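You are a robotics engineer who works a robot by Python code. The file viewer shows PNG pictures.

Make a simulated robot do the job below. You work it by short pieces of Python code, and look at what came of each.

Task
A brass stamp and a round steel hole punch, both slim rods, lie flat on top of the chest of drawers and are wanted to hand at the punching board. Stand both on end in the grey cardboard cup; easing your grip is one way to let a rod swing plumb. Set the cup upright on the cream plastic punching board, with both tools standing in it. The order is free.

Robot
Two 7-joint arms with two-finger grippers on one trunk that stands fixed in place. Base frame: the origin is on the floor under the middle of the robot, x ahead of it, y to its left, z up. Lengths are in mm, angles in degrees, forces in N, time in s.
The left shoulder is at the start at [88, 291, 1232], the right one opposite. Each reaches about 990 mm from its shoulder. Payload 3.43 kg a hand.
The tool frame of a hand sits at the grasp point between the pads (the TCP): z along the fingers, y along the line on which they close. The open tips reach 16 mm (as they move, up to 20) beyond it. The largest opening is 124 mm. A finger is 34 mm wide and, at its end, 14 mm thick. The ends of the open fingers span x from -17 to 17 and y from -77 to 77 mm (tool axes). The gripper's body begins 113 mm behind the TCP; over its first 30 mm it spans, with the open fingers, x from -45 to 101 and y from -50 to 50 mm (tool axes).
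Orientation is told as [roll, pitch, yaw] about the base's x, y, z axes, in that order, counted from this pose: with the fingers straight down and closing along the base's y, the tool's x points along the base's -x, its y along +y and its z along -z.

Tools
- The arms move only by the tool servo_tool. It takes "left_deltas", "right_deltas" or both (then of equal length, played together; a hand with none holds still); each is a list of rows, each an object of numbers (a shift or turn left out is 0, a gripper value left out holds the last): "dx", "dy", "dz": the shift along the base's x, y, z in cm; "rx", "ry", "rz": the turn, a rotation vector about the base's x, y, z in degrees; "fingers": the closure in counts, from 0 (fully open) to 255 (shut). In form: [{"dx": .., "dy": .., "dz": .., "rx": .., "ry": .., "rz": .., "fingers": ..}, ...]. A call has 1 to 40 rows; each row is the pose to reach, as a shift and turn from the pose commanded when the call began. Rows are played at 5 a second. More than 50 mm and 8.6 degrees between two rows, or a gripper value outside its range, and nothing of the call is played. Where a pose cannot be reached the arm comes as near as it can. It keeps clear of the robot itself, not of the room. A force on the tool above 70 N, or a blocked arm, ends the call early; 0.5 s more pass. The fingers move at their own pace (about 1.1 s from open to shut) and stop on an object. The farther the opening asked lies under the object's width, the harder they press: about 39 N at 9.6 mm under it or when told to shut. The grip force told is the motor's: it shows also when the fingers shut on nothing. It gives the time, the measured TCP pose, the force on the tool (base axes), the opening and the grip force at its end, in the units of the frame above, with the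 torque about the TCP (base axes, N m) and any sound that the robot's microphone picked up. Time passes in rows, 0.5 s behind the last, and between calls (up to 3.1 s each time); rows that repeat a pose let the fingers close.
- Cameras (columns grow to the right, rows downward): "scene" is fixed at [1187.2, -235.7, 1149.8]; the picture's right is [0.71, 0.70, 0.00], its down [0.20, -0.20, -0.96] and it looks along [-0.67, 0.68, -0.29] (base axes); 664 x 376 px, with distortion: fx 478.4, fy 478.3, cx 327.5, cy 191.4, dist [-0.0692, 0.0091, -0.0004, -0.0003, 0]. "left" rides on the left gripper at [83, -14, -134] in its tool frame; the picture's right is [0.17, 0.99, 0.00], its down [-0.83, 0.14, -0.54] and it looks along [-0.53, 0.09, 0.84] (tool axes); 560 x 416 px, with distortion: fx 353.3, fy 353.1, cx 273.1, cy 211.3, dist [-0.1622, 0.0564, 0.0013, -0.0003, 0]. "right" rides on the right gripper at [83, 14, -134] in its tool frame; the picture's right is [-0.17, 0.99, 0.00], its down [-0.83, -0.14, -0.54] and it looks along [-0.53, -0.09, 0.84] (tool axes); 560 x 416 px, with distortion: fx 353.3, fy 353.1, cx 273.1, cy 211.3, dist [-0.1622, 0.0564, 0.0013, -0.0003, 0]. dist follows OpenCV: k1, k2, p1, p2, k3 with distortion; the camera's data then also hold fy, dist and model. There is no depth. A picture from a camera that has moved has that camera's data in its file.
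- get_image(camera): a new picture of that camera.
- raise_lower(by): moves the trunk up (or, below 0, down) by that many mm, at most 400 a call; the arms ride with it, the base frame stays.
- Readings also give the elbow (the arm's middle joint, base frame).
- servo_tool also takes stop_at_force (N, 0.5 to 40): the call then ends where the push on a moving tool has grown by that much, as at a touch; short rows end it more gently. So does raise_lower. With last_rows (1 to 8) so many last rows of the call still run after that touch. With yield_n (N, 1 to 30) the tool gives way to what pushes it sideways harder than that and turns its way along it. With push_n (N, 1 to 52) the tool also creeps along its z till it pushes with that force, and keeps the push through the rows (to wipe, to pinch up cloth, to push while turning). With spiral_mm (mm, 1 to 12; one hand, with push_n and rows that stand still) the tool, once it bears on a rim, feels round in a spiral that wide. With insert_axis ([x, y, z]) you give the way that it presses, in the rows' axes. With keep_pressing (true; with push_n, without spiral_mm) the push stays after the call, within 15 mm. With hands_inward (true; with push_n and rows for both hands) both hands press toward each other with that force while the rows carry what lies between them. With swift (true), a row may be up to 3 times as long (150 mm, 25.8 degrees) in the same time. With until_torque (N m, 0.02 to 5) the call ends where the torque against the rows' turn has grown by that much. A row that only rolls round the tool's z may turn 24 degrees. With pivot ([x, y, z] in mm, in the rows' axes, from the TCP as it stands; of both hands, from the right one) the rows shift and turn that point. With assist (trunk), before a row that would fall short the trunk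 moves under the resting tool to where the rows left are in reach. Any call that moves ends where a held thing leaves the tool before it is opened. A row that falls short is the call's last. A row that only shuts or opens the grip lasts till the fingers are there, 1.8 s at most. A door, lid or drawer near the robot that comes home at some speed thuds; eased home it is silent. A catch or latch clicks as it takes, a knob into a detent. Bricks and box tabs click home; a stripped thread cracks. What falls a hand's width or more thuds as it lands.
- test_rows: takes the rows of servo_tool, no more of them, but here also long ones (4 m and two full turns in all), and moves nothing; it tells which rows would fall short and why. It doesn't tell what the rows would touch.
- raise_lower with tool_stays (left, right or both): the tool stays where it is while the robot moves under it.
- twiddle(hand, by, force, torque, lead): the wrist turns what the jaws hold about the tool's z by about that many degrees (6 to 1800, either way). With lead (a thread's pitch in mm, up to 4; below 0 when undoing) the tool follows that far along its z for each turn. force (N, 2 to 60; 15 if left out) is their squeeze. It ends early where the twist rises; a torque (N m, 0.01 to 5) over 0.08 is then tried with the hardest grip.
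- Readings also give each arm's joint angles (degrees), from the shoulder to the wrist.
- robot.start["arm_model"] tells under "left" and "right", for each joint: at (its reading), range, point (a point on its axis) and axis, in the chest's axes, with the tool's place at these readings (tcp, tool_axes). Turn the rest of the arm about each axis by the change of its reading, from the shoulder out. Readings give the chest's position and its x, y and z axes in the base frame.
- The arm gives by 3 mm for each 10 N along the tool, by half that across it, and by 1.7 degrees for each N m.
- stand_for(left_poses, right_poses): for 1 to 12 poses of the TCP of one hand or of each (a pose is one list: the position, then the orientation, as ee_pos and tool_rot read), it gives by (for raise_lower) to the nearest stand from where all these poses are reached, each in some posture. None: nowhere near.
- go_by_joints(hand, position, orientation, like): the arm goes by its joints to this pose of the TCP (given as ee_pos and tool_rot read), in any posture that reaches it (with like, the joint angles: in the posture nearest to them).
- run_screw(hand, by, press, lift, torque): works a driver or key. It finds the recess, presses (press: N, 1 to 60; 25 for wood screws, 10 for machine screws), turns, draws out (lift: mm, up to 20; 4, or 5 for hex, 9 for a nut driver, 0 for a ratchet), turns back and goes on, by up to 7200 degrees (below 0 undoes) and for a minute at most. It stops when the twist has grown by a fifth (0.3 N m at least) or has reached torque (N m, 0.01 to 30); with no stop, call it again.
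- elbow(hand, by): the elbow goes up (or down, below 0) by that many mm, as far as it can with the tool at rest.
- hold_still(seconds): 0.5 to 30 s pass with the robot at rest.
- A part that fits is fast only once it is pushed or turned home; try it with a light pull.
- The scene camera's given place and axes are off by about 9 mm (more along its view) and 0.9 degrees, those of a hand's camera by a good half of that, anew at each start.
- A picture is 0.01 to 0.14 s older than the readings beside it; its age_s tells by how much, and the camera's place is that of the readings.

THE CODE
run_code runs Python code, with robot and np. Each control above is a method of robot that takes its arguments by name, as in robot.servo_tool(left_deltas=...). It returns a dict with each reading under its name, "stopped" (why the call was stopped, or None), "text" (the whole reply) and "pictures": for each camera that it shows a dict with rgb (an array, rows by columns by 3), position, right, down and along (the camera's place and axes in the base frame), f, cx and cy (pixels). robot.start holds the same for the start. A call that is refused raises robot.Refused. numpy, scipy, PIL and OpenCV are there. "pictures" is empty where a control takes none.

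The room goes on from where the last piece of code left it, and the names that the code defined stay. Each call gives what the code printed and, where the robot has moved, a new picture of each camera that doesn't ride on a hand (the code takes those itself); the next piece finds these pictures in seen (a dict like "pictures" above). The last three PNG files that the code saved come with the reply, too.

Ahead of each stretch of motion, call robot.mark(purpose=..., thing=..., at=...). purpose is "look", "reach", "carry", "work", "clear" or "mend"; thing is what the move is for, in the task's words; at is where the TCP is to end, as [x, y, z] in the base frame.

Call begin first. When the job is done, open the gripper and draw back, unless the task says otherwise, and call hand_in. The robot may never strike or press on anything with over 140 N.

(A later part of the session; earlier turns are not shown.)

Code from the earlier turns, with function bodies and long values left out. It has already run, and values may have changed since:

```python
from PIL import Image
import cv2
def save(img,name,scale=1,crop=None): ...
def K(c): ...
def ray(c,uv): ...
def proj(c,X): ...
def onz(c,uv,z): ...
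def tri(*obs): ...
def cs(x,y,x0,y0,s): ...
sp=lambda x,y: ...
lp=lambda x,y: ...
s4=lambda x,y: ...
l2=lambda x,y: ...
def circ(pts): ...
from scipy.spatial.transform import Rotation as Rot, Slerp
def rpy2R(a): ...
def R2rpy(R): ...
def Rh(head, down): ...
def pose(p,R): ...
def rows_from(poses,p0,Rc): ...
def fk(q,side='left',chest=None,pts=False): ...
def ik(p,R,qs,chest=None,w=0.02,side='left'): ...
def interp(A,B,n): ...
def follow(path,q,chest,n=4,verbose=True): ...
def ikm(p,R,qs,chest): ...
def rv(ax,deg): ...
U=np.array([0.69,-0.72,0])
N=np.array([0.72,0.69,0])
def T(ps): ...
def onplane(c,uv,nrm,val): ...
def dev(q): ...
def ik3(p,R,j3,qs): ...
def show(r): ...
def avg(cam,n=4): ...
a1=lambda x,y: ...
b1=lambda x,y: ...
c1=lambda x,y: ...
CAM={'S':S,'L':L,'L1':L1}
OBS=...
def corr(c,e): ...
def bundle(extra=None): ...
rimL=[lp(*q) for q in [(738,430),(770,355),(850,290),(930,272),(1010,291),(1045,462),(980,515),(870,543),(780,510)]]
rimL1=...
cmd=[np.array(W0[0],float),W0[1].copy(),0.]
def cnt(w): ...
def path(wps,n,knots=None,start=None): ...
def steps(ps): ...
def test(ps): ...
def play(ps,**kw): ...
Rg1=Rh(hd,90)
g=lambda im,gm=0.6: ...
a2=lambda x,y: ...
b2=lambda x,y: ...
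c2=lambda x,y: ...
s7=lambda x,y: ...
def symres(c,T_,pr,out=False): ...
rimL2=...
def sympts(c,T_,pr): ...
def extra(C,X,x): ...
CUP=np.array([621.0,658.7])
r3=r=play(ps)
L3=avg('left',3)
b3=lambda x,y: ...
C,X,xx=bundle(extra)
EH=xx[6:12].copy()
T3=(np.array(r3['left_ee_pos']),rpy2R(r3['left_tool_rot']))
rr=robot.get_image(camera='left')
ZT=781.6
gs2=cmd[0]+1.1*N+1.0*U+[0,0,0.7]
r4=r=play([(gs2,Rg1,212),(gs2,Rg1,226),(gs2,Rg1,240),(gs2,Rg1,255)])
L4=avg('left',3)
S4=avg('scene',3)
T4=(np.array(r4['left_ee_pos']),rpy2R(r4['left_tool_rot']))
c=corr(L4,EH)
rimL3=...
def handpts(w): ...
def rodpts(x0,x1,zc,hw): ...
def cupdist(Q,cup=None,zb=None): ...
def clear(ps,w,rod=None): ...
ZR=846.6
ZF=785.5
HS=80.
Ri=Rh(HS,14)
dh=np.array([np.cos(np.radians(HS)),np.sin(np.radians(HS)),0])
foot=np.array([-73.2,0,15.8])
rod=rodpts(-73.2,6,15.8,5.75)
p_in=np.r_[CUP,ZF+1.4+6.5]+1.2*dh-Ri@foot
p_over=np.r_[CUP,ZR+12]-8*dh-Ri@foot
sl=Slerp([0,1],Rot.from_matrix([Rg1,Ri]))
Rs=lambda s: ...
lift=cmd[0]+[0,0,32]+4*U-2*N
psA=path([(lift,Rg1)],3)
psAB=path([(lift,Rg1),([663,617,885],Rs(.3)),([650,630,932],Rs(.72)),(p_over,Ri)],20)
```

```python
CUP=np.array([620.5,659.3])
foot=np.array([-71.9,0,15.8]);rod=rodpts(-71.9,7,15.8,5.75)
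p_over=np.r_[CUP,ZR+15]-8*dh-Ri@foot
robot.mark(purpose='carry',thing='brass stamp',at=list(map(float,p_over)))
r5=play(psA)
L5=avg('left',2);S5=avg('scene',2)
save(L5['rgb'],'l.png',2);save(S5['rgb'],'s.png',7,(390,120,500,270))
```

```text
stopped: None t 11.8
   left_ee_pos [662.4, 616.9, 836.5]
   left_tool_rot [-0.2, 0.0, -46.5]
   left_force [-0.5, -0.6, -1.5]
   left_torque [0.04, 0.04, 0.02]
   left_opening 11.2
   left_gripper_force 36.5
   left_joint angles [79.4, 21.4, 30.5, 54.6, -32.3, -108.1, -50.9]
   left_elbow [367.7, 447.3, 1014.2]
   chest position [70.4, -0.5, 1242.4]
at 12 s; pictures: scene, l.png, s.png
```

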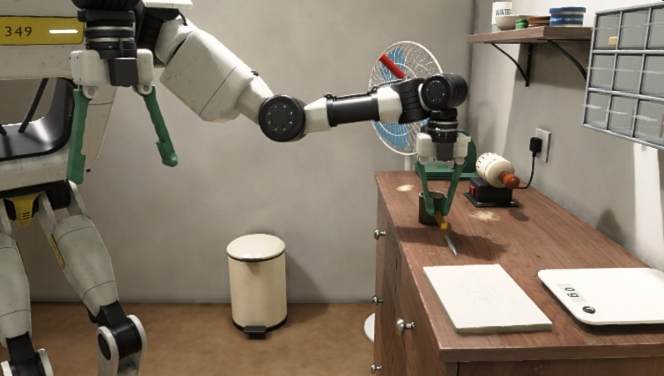

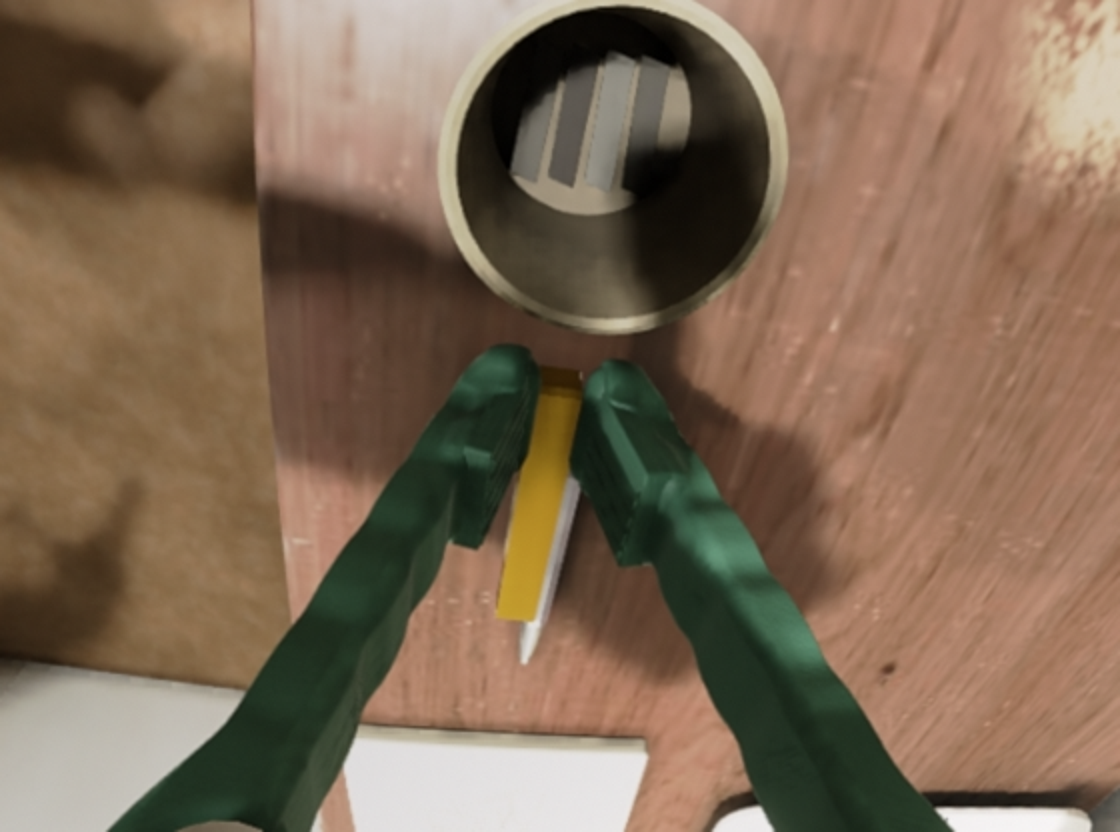

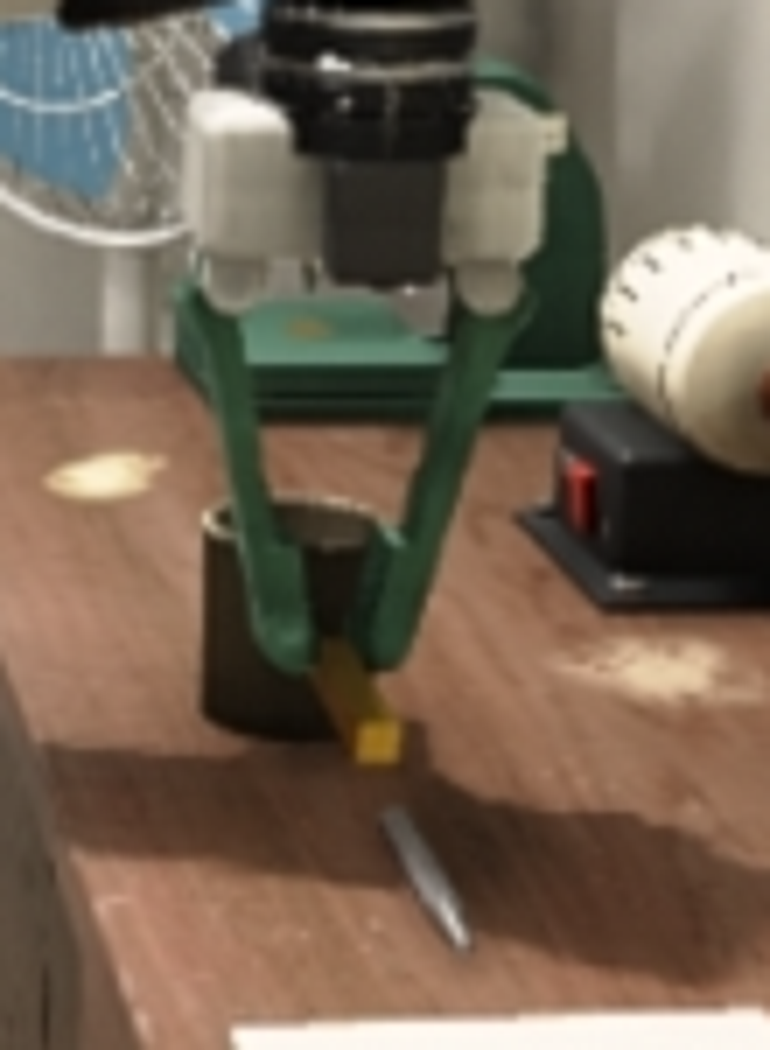

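```python
psB=path([([663,617,886],Rs(.3)),([650,630,934],Rs(.72)),(p_over,Ri)],18)
print(steps(psB));t_=test(psB);print(t_)
assert t_.startswith('every')
r6=play(psB)
L6=avg('left',3);S6=avg('scene',3)
save(L6['rgb'],'l.png',2);save(S6['rgb'],'s.png',7,(370,110,500,270))
```

```text
(np.float64(11.0), np.float64(6.1))
every row is in reach
stopped: None t 15.8
   left_ee_pos [617.8, 653.6, 933.9]
   left_tool_rot [-0.2, 75.7, -100.1]
   left_force [1.1, 0.3, -1.3]
   left_torque [-0.02, 0.01, 0.0]
   left_opening 11.2
   left_gripper_force 36.7
   left_joint angles [70.3, 48.7, -41.4, 89.4, -46.2, -113.5, -41.9]
   left_elbow [276.7, 565.3, 1036.8]
   chest position [70.5, -0.2, 1242.4]
at 16 s; pictures: scene, l.png, s.png
```

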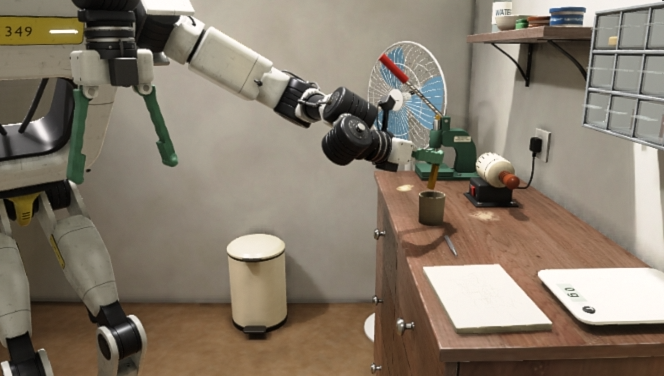

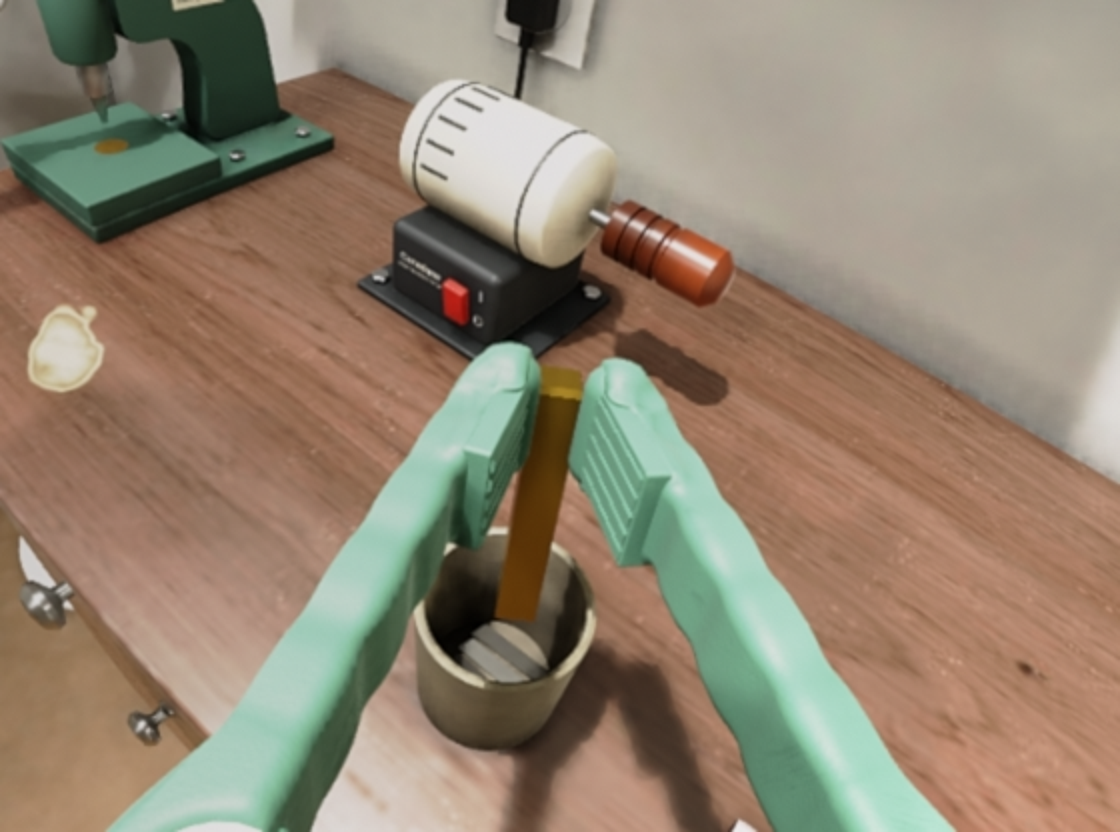

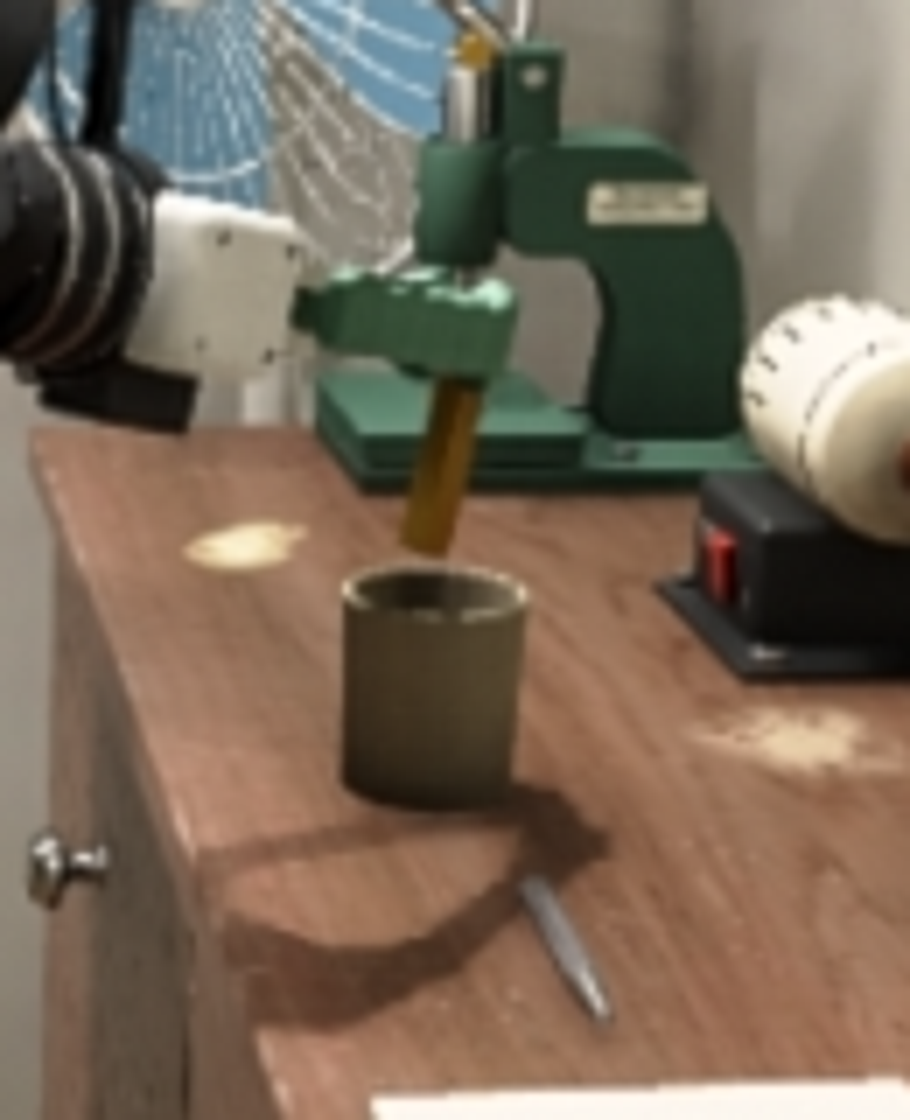

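```python
def overlay(c,crop,scale,name,lines=(),pts=(),gm=1):
    im=np.array(Image.fromarray(g(c['rgb'],gm).astype(np.uint8)).crop(crop).resize(((crop[2]-crop[0])*scale,(crop[3]-crop[1])*scale),Image.BICUBIC))
    f=lambda Q:((proj(c,Q)+.5-crop[:2])*scale).round().astype(np.int32)
    for l in lines: cv2.polylines(im,[f(l)],False,(255,0,0),1)
    for p in pts: cv2.circle(im,tuple(int(v) for v in f(p)[0]),3,(0,128,255),1)
    Image.fromarray(im).save(name)
def ring(cc,r,z): a=np.linspace(0,2*np.pi,60);return np.c_[cc[0]+r*np.cos(a),cc[1]+r*np.sin(a),z+0*a]
CAM['L6']=L6;OBS['knot'].append(('L6',l2(1025,667)))
C,X,xx=bundle(extra);EH=xx[6:12].copy();ES=xx[:6].copy()
for z in (845,846,847): print(z,circ([onz(C['L3'],q,z) for q in rimL3])[:2],circ([onz(C['L2'],q,z) for q in rimL2])[:2],circ([onz(C['L1'],q,z) for q in rimL1])[:2])
T6=(np.array(r6['left_ee_pos']),rpy2R(r6['left_tool_rot']))
fp=[T6[0]+T6[1]@(foot+[0,y,z]) for y in(-5.75,5.75) for z in(-5.75,5.75)]
overlay(corr(L6,EH),(190,250,320,385),7,'a.png',[ring(CUP,30,ZR),ring(CUP,27.5,ZT)],fp)
overlay(corr(S6,ES),(400,140,470,235),10,'b.png',[ring(CUP,30,ZR),ring(CUP,27.5,ZT)],fp+[T6[0]+T6[1]@[x,y,20] for x in(-17,17) for y in (-19,19)])
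```

```text
cost 34.89461201126953 71 scene [ 3.06 -4.35 -0.27  0.51 -0.73  0.22] hand [-4.3  -6.96 -2.28 -0.27  0.33  0.42] [0.44 0.93 1.03 0.12 0.1  0.12]
tip [766.8 522.7 787.7] [1.  0.7 0.9]
stA [703.5 564.8 793.6] [0.7 0.6 0.8]
stB [711.7 572.6 793.6] [0.8 0.6 0.8]
stC [649.6 620.6 793.6] [0.7 0.5 0.8]
stD [658.1 628.9 793.5] [0.7 0.5 0.8]
stE [703.6 564.9 782.3] [0.8 0.6 0.9]
b1 [755.2 427.7 792.6] [1.  0.9 0.9]
b2 [848.7 529.2 792.7] [1.2 0.7 0.9]
b3 [995.5 397.  792.8] [1.8 1.1 0.9]
b4 [904.3 293.3 792.7] [1.9 1.6 0.9]
btn [1025.3  455.4  801.5] [1.9 1.  1.1]
knot [876.9 638.4 782.2] [1.3 0.6 0.9]
845 (array([618.2, 661. ]), np.float64(30.8)) (array([617.5, 661. ]), np.float64(30.7)) (array([619.4, 662.2]), np.float64(30.6))
846 (array([617.8, 661.1]), np.float64(30.5)) (array([617.3, 661. ]), np.float64(30.5)) (array([618.7, 661.7]), np.float64(30.5))
847 (array([617.4, 661.3]), np.float64(30.1)) (array([617.1, 661. ]), np.float64(30.2)) (array([617.9, 661.2]), np.float64(30.3))
at 16 s; pictures: a.png, b.png
```

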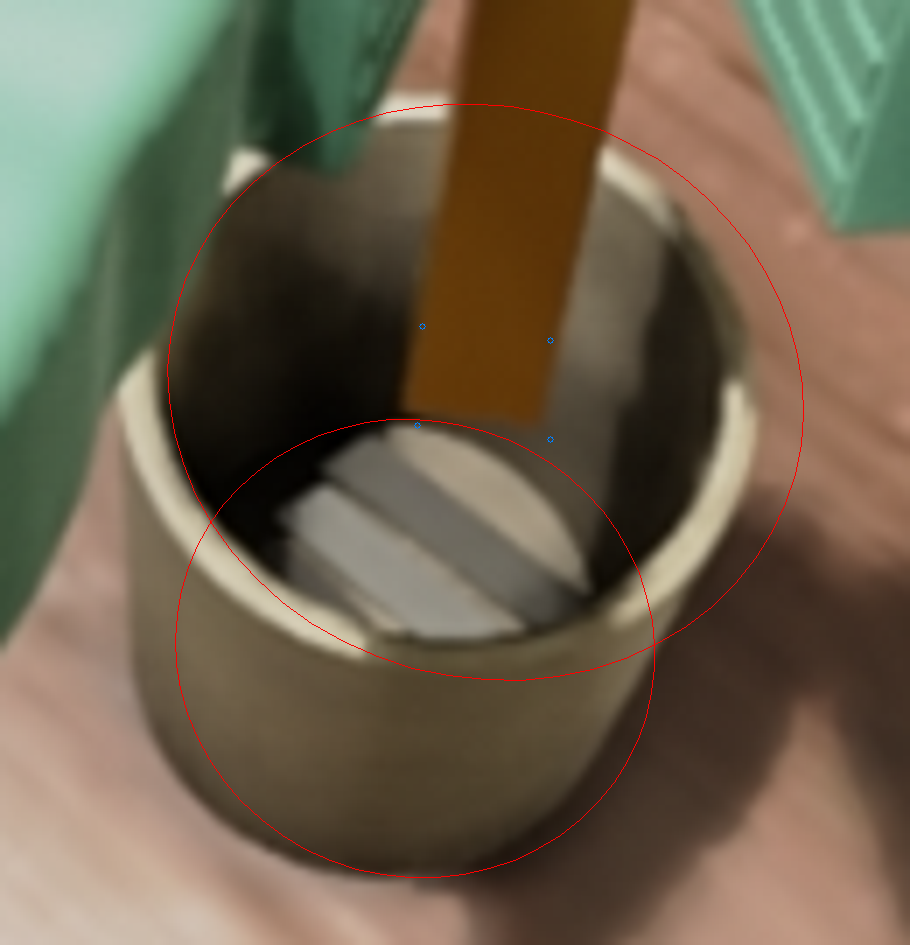

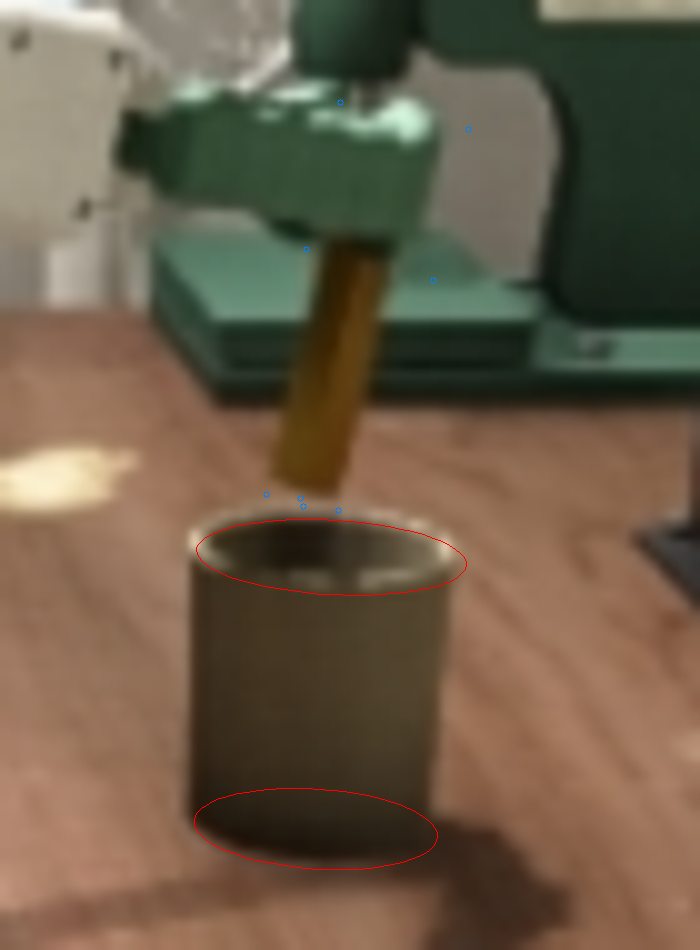

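```python
a6=lambda x,y:cs(x,y,190,250,7); s6=lambda x,y:cs(x,y,400,140,10)
rimL6=[a6(*q) for q in [(232,152),(410,93),(605,146),(680,212),(756,420),(720,540),(640,617),(480,668),(350,657),(230,586),(150,490),(118,395)]]
RIMS={'L':rimL,'L1':rimL1,'L2':rimL2,'L3':rimL3,'L6':rimL6}
OBS['cup']=[('S',sp(273,146)),('L',lp(905,407))]
def extra2(C,X,x):
    r=extra(C,X,x);rr=[]
    for k,qs in RIMS.items(): rr+=[np.linalg.norm((onz(C[k],q,X['cup'][2])-X['cup'])[:2]) for q in qs]
    rr=np.array(rr);r.append((rr-rr.mean())/0.5)
    ft=T4[1].T@((X['stA']+X['stB'])/2-[0,0,5.7]-T4[0])
    r.append((proj(C['S'],T6[0]+T6[1]@ft)[0]-s6(304,485))/0.6)
    return r
C,X,xx=bundle(extra2);EH=xx[6:12].copy();ES=xx[:6].copy();print(xx[12:42].reshape(5,6).round(2))
for k,qs in RIMS.items(): print(k,circ([onz(C[k],q,X['cup'][2]) for q in qs])[:2])
ft=T4[1].T@((X['stA']+X['stB'])/2-[0,0,5.7]-T4[0]);print('foot',ft)
def tool_on(c,T_,uv,ax,val):
    o,d=ray(c,uv);o=T_[1].T@(o-T_[0]);d=T_[1].T@d;return (o+d*(val-o[ax])/d[ax]).round(1)
for q in [a6(403,411),a6(543,427),l2(541,394),l2(581,399)]: print(tool_on(corr(L6,EH),T6,q,2,ft[2]-5.7))
for q in [(415,245),(438,130),(400,238),(300,218),(200,198)]: print('finger',tool_on(corr(S6,ES),T6,s6(*q),1,17),tool_on(corr(S6,ES),T6,s6(*q),1,24))
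```

```text
cost 51.82034942332522 131 scene [ 2.95 -4.74 -0.43  0.46 -0.73  0.21] hand [-4.53 -7.8  -2.04 -0.28  0.39  0.42] [0.37 0.58 0.75 0.1  0.08 0.11]
tip [766.6 523.1 787. ] [0.9 0.6 0.8]
stA [703.1 565.2 793. ] [0.7 0.5 0.7]
stB [711.3 573.  792.9] [0.7 0.5 0.7]
stC [649.2 621.  792.9] [0.6 0.5 0.7]
stD [657.7 629.3 792.9] [0.6 0.5 0.7]
stE [703.2 565.3 781.6] [0.7 0.5 0.8]
b1 [754.9 428.1 792. ] [1.  0.8 0.8]
b2 [848.5 529.6 792. ] [1.1 0.6 0.8]
b3 [995.4 397.5 792.1] [1.7 1.  0.8]
b4 [904.1 293.7 792. ] [1.7 1.4 0.8]
btn [1025.2  455.9  800.9] [1.7 0.9 1. ]
knot [877.1 639.  781.6] [1.1 0.5 0.8]
cup [616.8 661.3 846.9] [0.5 0.5 0.6]
[[ 0.12  0.3  -0.17 -0.11  0.04 -0.1 ]
 [-0.15 -0.26 -0.2   0.02 -0.04  0.02]
 [-0.16 -0.42  0.5   0.1  -0.04  0.08]
 [-0.14  0.27 -0.21 -0.01  0.03 -0.03]
 [ 0.3  -0.04  0.06 -0.01  0.04  0.05]]
L (array([616.9, 661.5]), np.float64(30.2))
L1 (array([616.9, 661.2]), np.float64(30.2))
L2 (array([616.6, 661.4]), np.float64(30.1))
L3 (array([616.7, 661.5]), np.float64(30.0))
L6 (array([616.6, 661.2]), np.float64(30.0))
foot [-69.53516198  -0.31150996  15.98183873]
[-69.3  -7.2  10.3]
[-69.4   4.8  10.3]
[ 8.4 -5.9 10.3]
[ 8.6  3.6 10.3]
finger [-10.8  17.   13.7] [-10.5  24.    5.5]
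finger [14.8 17.  12.6] [14.9 24.   4.4]
finger [-9.9 17.   8.4] [-9.5 24.   0.2]
finger [ -9.3  17.  -24.7] [ -9.   24.  -32.5]
finger [ -8.9  17.  -56.5] [ -8.5  24.  -64. ]
at 16 s; pictures: none, as the robot has not moved
```

```python
CUP=X['cup'][:2].copy();ZR=846.9;ZT=781.6;ZF=785.6
foot=np.array([-69.4,-0.7,16.]);rod=rodpts(-69.4,10,16,5.75)
off=np.array([1.0,0,1.5])   # commanded minus measured, about half taken
p_in=np.r_[CUP,ZF+1.4+5.5]-3*dh-Ri@foot
p_mid=p_in+[0,0,14]
ps=path([(p_mid+off,Ri)],6)
clear([(p[0]-off,p[1]) for p in ps]+[(p_in,Ri)],11.5,rod);print(test(ps+[(p_in+off,Ri)]))
robot.mark(purpose='carry',thing='brass stamp',at=list(map(float,p_in)))
r=play(ps)
off=cmd[0]-np.array(r['left_ee_pos']);print(off)
L7=avg('left',2);S7=avg('scene',3);T7=(np.array(r['left_ee_pos']),rpy2R(r['left_tool_rot']))
overlay(corr(L7,EH),(170,150,370,350),5,'a.png',[ring(CUP,30,ZR)])
overlay(corr(S7,ES),(400,150,470,235),10,'b.png',[ring(CUP,30,ZR)])
```

```text
[618.3 654.1 927.9] hand: cup 60.1 table 125.0 | rod: cup 15.6 low 855.3
[618.1 655.3 916.8] hand: cup 49.0 table 113.9 | rod: cup 11.7 low 844.2
[617.8 656.5 905.7] hand: cup 37.9 table 102.8 | rod: cup 12.6 low 833.1
[617.5 657.7 894.6] hand: cup 26.8 table 91.6 | rod: cup 13.3 low 822.0
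[617.3 658.9 883.5] hand: cup 15.7 table 80.5 | rod: cup 13.7 low 810.9
[617.1 659.5 877.7] hand: cup 10.0 table 74.8 | rod: cup 12.0 low 805.1
[617.1 659.5 863.7] hand: cup 1.5 table 60.8 | rod: cup 8.9 low 791.1
every row is in reach
stopped: None t 17.4
   left_ee_pos [617.3, 659.5, 878.3]
   left_tool_rot [1.0, 76.0, -99.0]
   left_force [0.5, 0.3, 0.0]
   left_torque [-0.04, 0.03, 0.04]
   left_opening 11.2
   left_gripper_force 36.7
   left_joint angles [72.9, 48.3, -52.0, 82.2, -46.2, -108.7, -32.5]
   left_elbow [282.7, 558.0, 1034.8]
   chest position [70.4, -0.2, 1242.4]
[0.84328821 0.00472807 0.90927373]
at 17 s; pictures: scene, a.png, b.png
```

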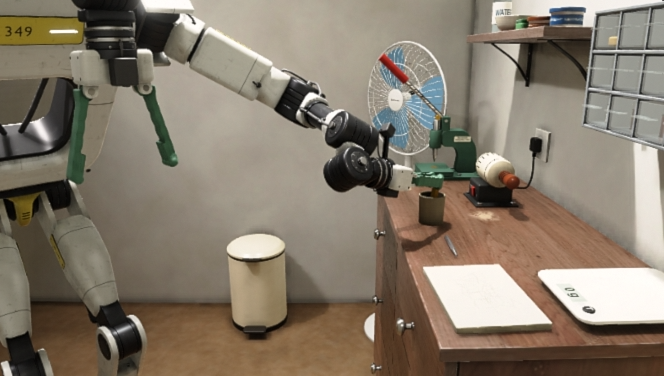

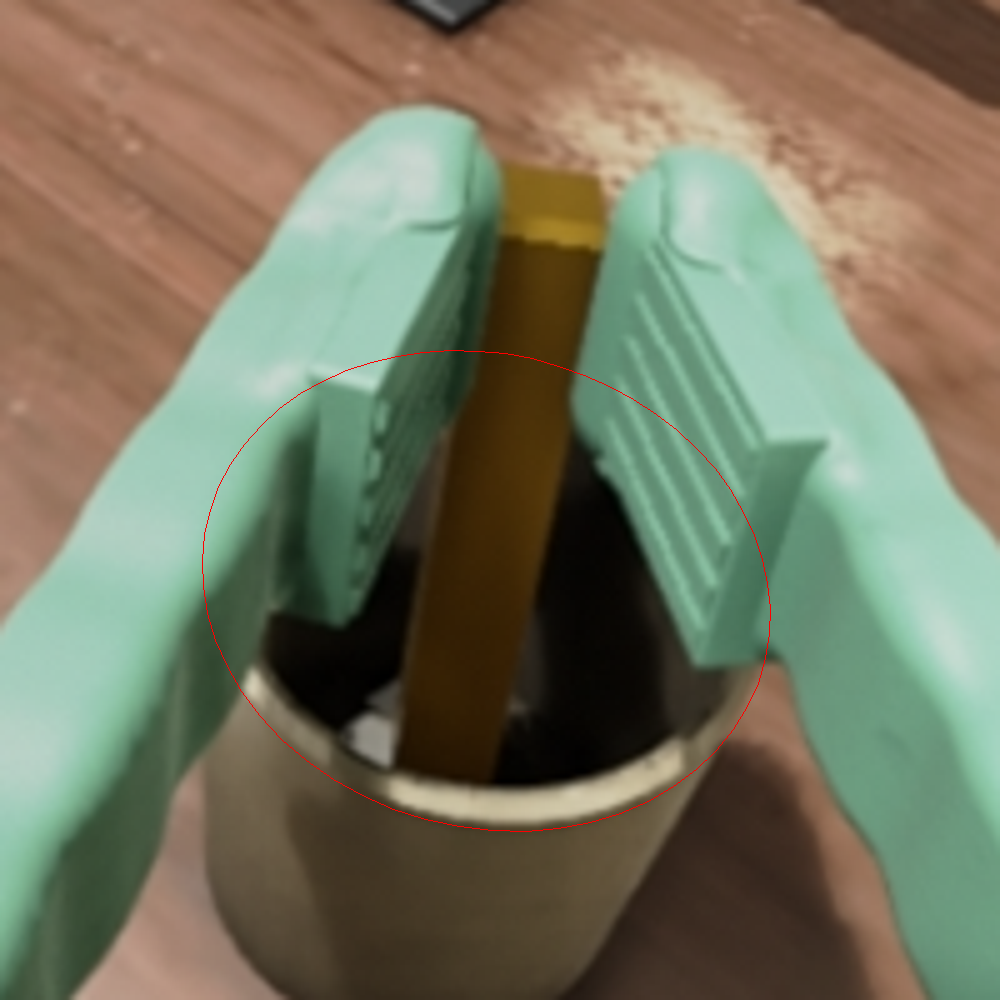

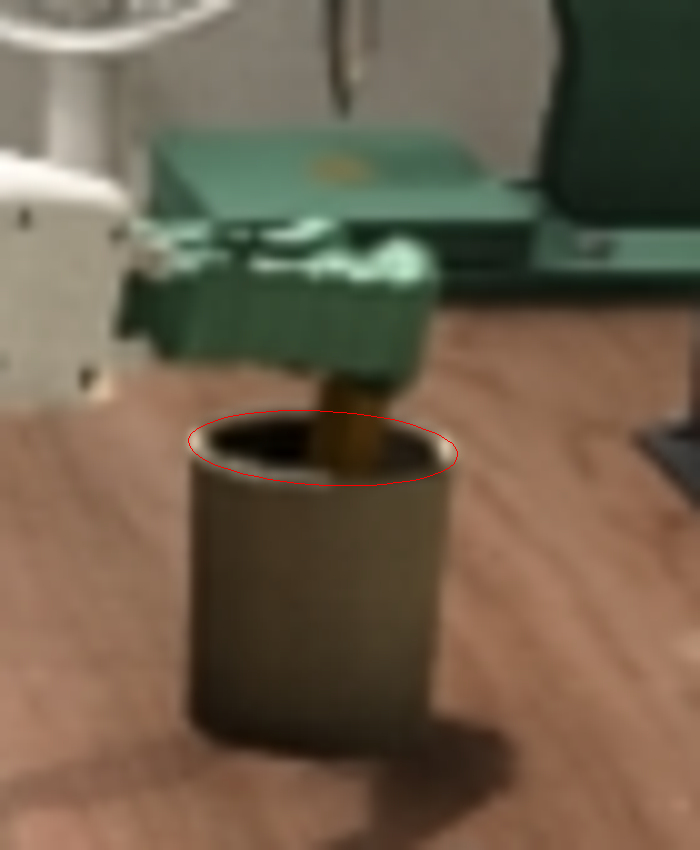

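```python
c0=cmd[0].copy()
ps=[(c0+[0,0,-d],Ri,255.) for d in (4.5,9,12.5,15,16.7,18,19)]
robot.mark(purpose='carry',thing='brass stamp',at=list(map(float,ps[-1][0])))
r=play(ps,stop_at_force=2.0)
L8=avg('left',2);S8=avg('scene',3)
overlay(corr(L8,EH),(170,150,370,350),5,'a.png',[ring(CUP,30,ZR)])
overlay(corr(S8,ES),(400,150,470,235),10,'b.png',[ring(CUP,30,ZR)])
```

```text
STOPPED t: 19.6
left_ee_pos: [617.4, 659.4, 860.6]
left_tool_rot: [0.9, 76.0, -99.2]
left_force: [0.4, 0.6, 0.1]
left_torque: [-0.02, 0.01, -0.01]
left_opening: 11.2
left_gripper_force: 37.3
left_joint angles: [73.7, 47.7, -55.6, 79.7, -45.8, -107.1, -30.0]
left_elbow: [288.5, 561.2, 1037.7]
right_ee_pos: [511.9, 22.4, 1007.9]
right_tool_rot: [-0.1, 0.0, 0.0]
right_force: [0.5, 0.6, -0.2]
right_torque: [-0.01, 0.05, 0.0]
right_opening: 123.8
right_gripper_force: 0.1
right_joint angles: [151.0, -2.9, -110.9, 94.0, -65.4, 27.8, -172.5]
right_elbow: [428.6, -241.9, 1407.9]
left joints allow a turn about the tool's z of: [160.0, -290.0]
trunk travel left (down, up): [-387.0, 204.0]
chest position: [70.3, -0.3, 1242.4]
chest axes: [[0.8523, 0.0, -0.5231], [0.0, 1.0, 0.0], [0.5231, 0.0, 0.8523]]
stopped in row 7 (left hand): the force on the tool changed by as much as was asked; the commanded pose now lies on the row's line, as far along as the tool got
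stopped: stopped in row 7 (left hand): the force on the tool changed by as much as was asked; the commanded pose now lies on the row's line, as far along as the tool got t 19.6
   left_ee_pos [617.4, 659.4, 860.6]
   left_tool_rot [0.9, 76.0, -99.2]
   left_force [0.4, 0.6, 0.1]
   left_torque [-0.02, 0.01, -0.01]
   left_opening 11.2
   left_gripper_force 37.3
   left_joint angles [73.7, 47.7, -55.6, 79.7, -45.8, -107.1, -30.0]
   left_elbow [288.5, 561.2, 1037.7]
   chest position [70.3, -0.3, 1242.4]
at 20 s; pictures: scene, a.png, b.png
```

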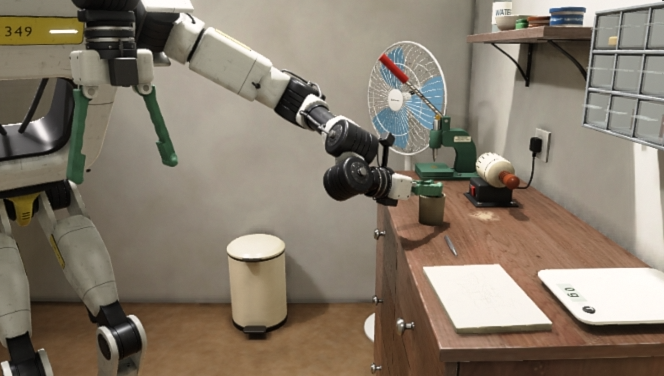

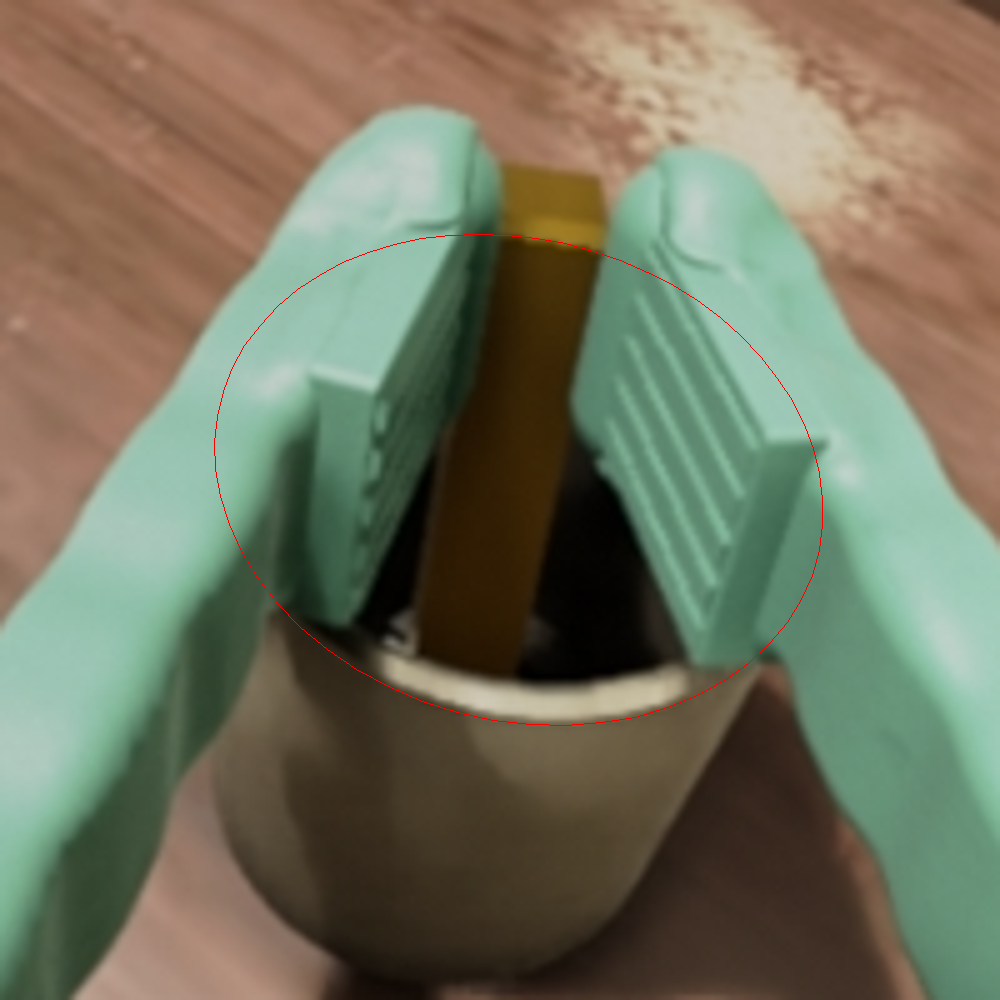

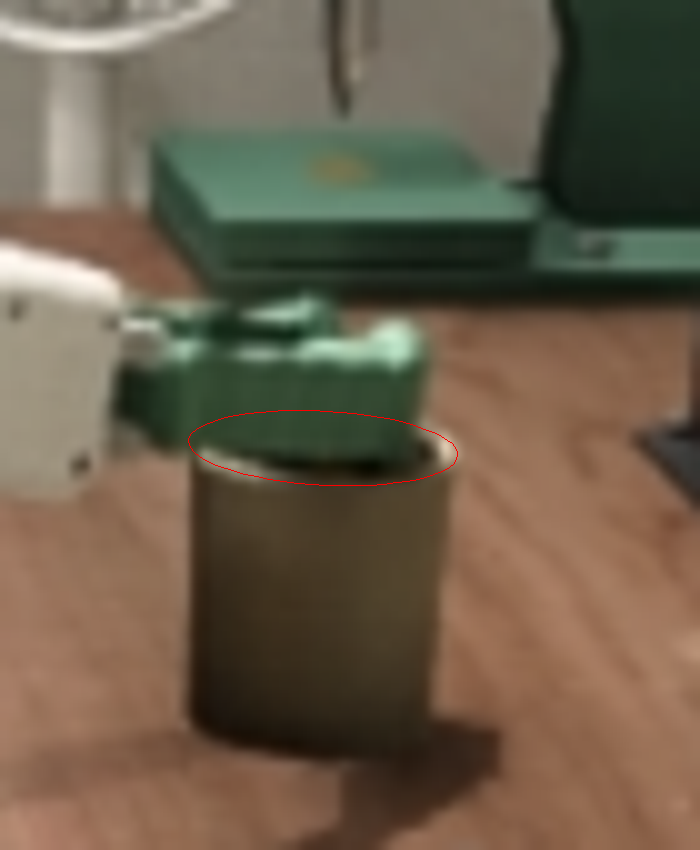

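```python
cmd[0]=np.array([c0[0],c0[1],861.0]);cmd[1]=Ri
robot.mark(purpose='clear',thing='brass stamp',at=list(map(float,cmd[0])))
r=play([(cmd[0].copy(),Ri,round(cnt(16.5)))])
print(r['text'][-200:])
L9=avg('left',2);S9=avg('scene',3)
overlay(corr(L9,EH),(170,120,400,350),4,'a.png',[ring(CUP,30,ZR)])
overlay(corr(S9,ES),(400,150,470,235),10,'b.png',[ring(CUP,30,ZR)])
for k,cv,qs in [('L2',b2,[(629,540),(588,546),(444,978),(521,990),(452,1117)]),('L3',b3,[(530,722),(621,732),(575,742),(412,1150),(490,1160)])]:
    print(k,[onz(C[k],cv(*q),ZT+4.9).round(1)[:2] for q in qs])
```

```text
stopped: None t 20.4
   left_ee_pos [617.4, 659.3, 860.6]
   left_tool_rot [1.0, 76.1, -99.1]
   left_force [-0.5, 0.0, -0.2]
   left_torque [-0.02, 0.06, 0.0]
   left_opening 16.9
   left_gripper_force 0.0
   left_joint angles [73.7, 47.7, -55.6, 79.7, -45.8, -107.1, -29.9]
   left_elbow [288.5, 561.2, 1037.7]
   chest position [70.3, -0.3, 1242.4]
n about the tool's z of: [160.0, -290.0]
trunk travel left (down, up): [-387.0, 204.0]
chest position: [70.3, -0.3, 1242.4]
chest axes: [[0.8523, 0.0, -0.5231], [0.0, 1.0, 0.0], [0.5231, 0.0, 0.8523]]
L2 [array([703.9, 596.7]), array([701.8, 592.6]), array([745.4, 538.4]), array([753.2, 544.9]), array([767.4, 522.6])]
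L3 [array([698.3, 590. ]), array([704.7, 596.1]), array([703.1, 591.8]), array([745.1, 538.4]), array([752.2, 544.3])]
at 20 s; pictures: scene, a.png, b.png
```

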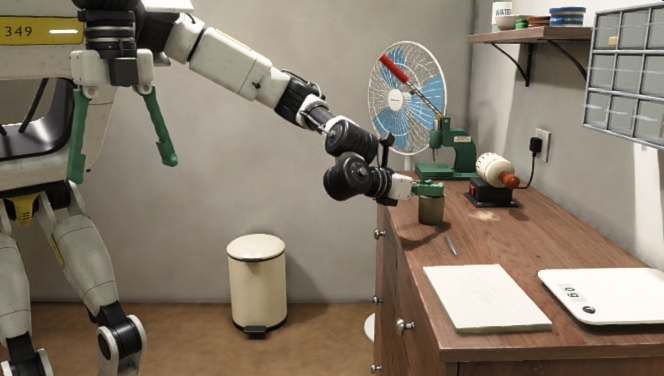

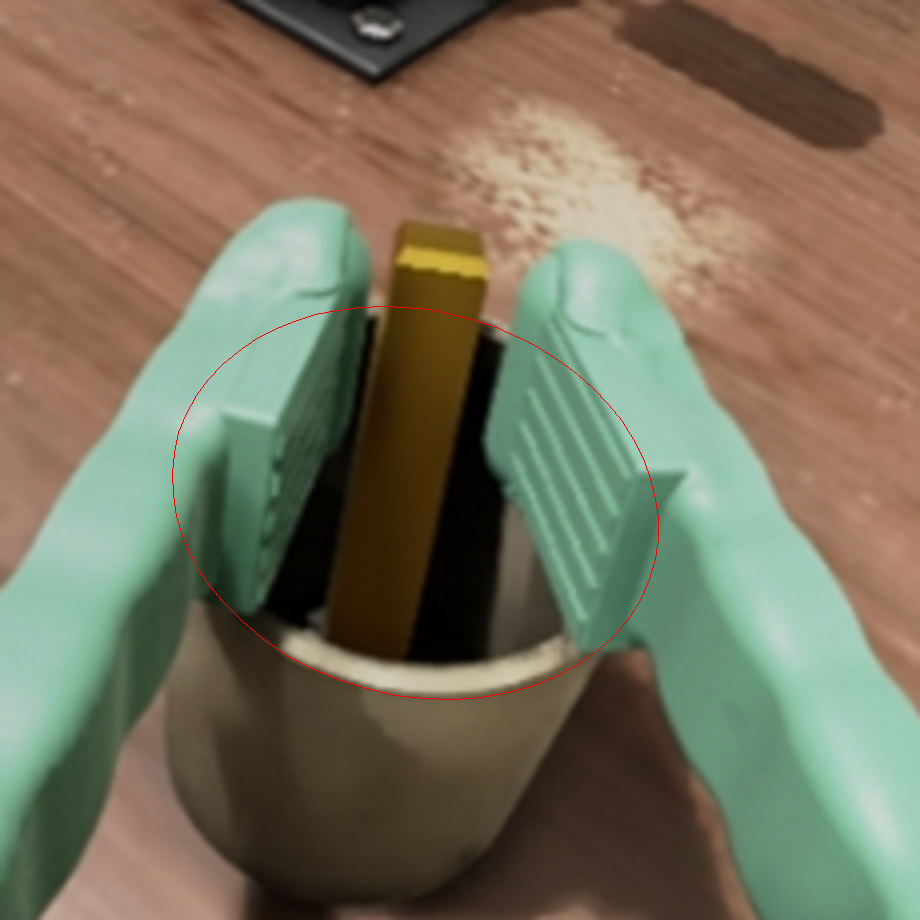

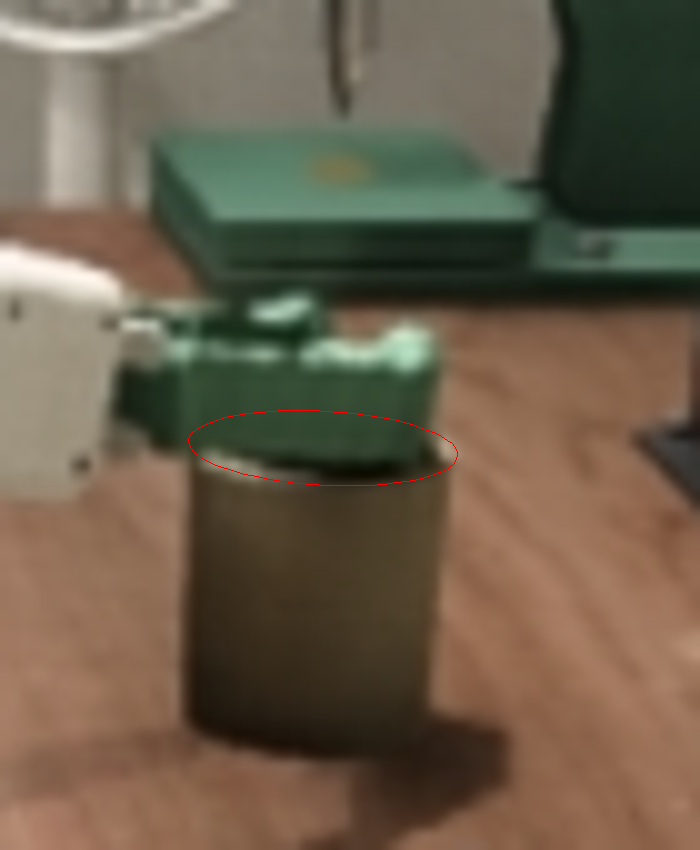

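```python
Rg2=Rh(133.0,90);U2=-np.array([np.cos(np.radians(133.)),np.sin(np.radians(133.)),0])
gp=np.array([701,593,0.])+3.5*U2
sl2=Slerp([0,1],Rot.from_matrix([Rg2,Ri]));Rs2=lambda s:sl2(s).as_matrix()
up=cmd[0]+[0,0,18]-8*dh
psC=path([(up,Ri,cmd[2])],2)
psD=path([(up,Ri,cmd[2]),([632,618,886],Rs2(.86),cnt(26)),([672,595,870],Rs2(.42)),(gp+[0,0,828],Rg2)],19)
print(steps(psD));t_=test(psD+[(gp+[0,0,801],Rg2)]);print(t_);clear(psD,None)
```

```text
(np.float64(17.7), np.float64(6.3))
every row is in reach
[617.4 657.1 868.2] hand: cup 0.6 table 65.3
[616.8 651.6 879. ] hand: cup 11.3 table 76.1
[619.3 640.6 882.8] hand: cup 14.7 table 79.1
[627.  624.8 885.5] hand: cup 14.7 table 79.6
[634.1 616.  885.9] hand: cup 13.9 table 78.2
[640.4 610.6 885.1] hand: cup 16.5 table 75.8
[646.7 606.  883.3] hand: cup 22.6 table 72.9
[653.  602.2 880.7] hand: cup 25.4 table 69.5
[659.2 599.2 877.7] hand: cup 27.7 table 66.0
[665.2 596.9 874.3] hand: cup 26.9 table 62.5
[670.9 595.2 870.7] hand: cup 28.4 table 59.2
[676.4 594.1 866.7] hand: cup 32.0 table 55.8
[681.7 593.  861.5] hand: cup 37.4 table 51.6
[686.8 592.1 855.3] hand: cup 43.8 table 46.8
[691.8 591.3 848.3] hand: cup 50.2 table 41.4
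[696.6 590.8 840.5] hand: cup 56.4 table 35.5
[700.1 590.5 834.3] hand: cup 61.0 table 30.9
[702.4 590.4 830. ] hand: cup 63.3 table 27.9
[703.4 590.4 828. ] hand: cup 63.9 table 26.4
at 20 s; pictures: scene
```

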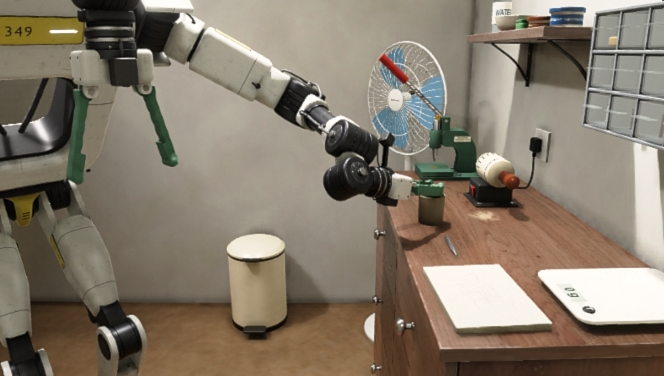

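```python
robot.mark(purpose='reach',thing='steel hole punch',at=list(map(float,psD[-1][0])))
r10=play(psD)
L10=avg('left',3);S10=avg('scene',3);T10=(np.array(r10['left_ee_pos']),rpy2R(r10['left_tool_rot']))
save(L10['rgb'],'l.png',2);save(S10['rgb'],'s.png',7,(390,140,500,280));save(g(L10['rgb'],.8),'b.png',6,(190,130,380,330))
```

```text
stopped: None t 24.7
   left_ee_pos [702.9, 591.8, 828.9]
   left_tool_rot [0.0, -0.2, -47.0]
   left_force [-0.2, 0.2, 0.3]
   left_torque [-0.01, -0.02, -0.02]
   left_opening 26.1
   left_gripper_force 0.0
   left_joint angles [83.4, 21.3, 21.1, 46.1, -20.5, -101.6, -56.2]
   left_elbow [386.3, 443.2, 1038.0]
   chest position [70.3, -0.4, 1242.4]
at 25 s; pictures: scene, l.png, s.png, b.png
```

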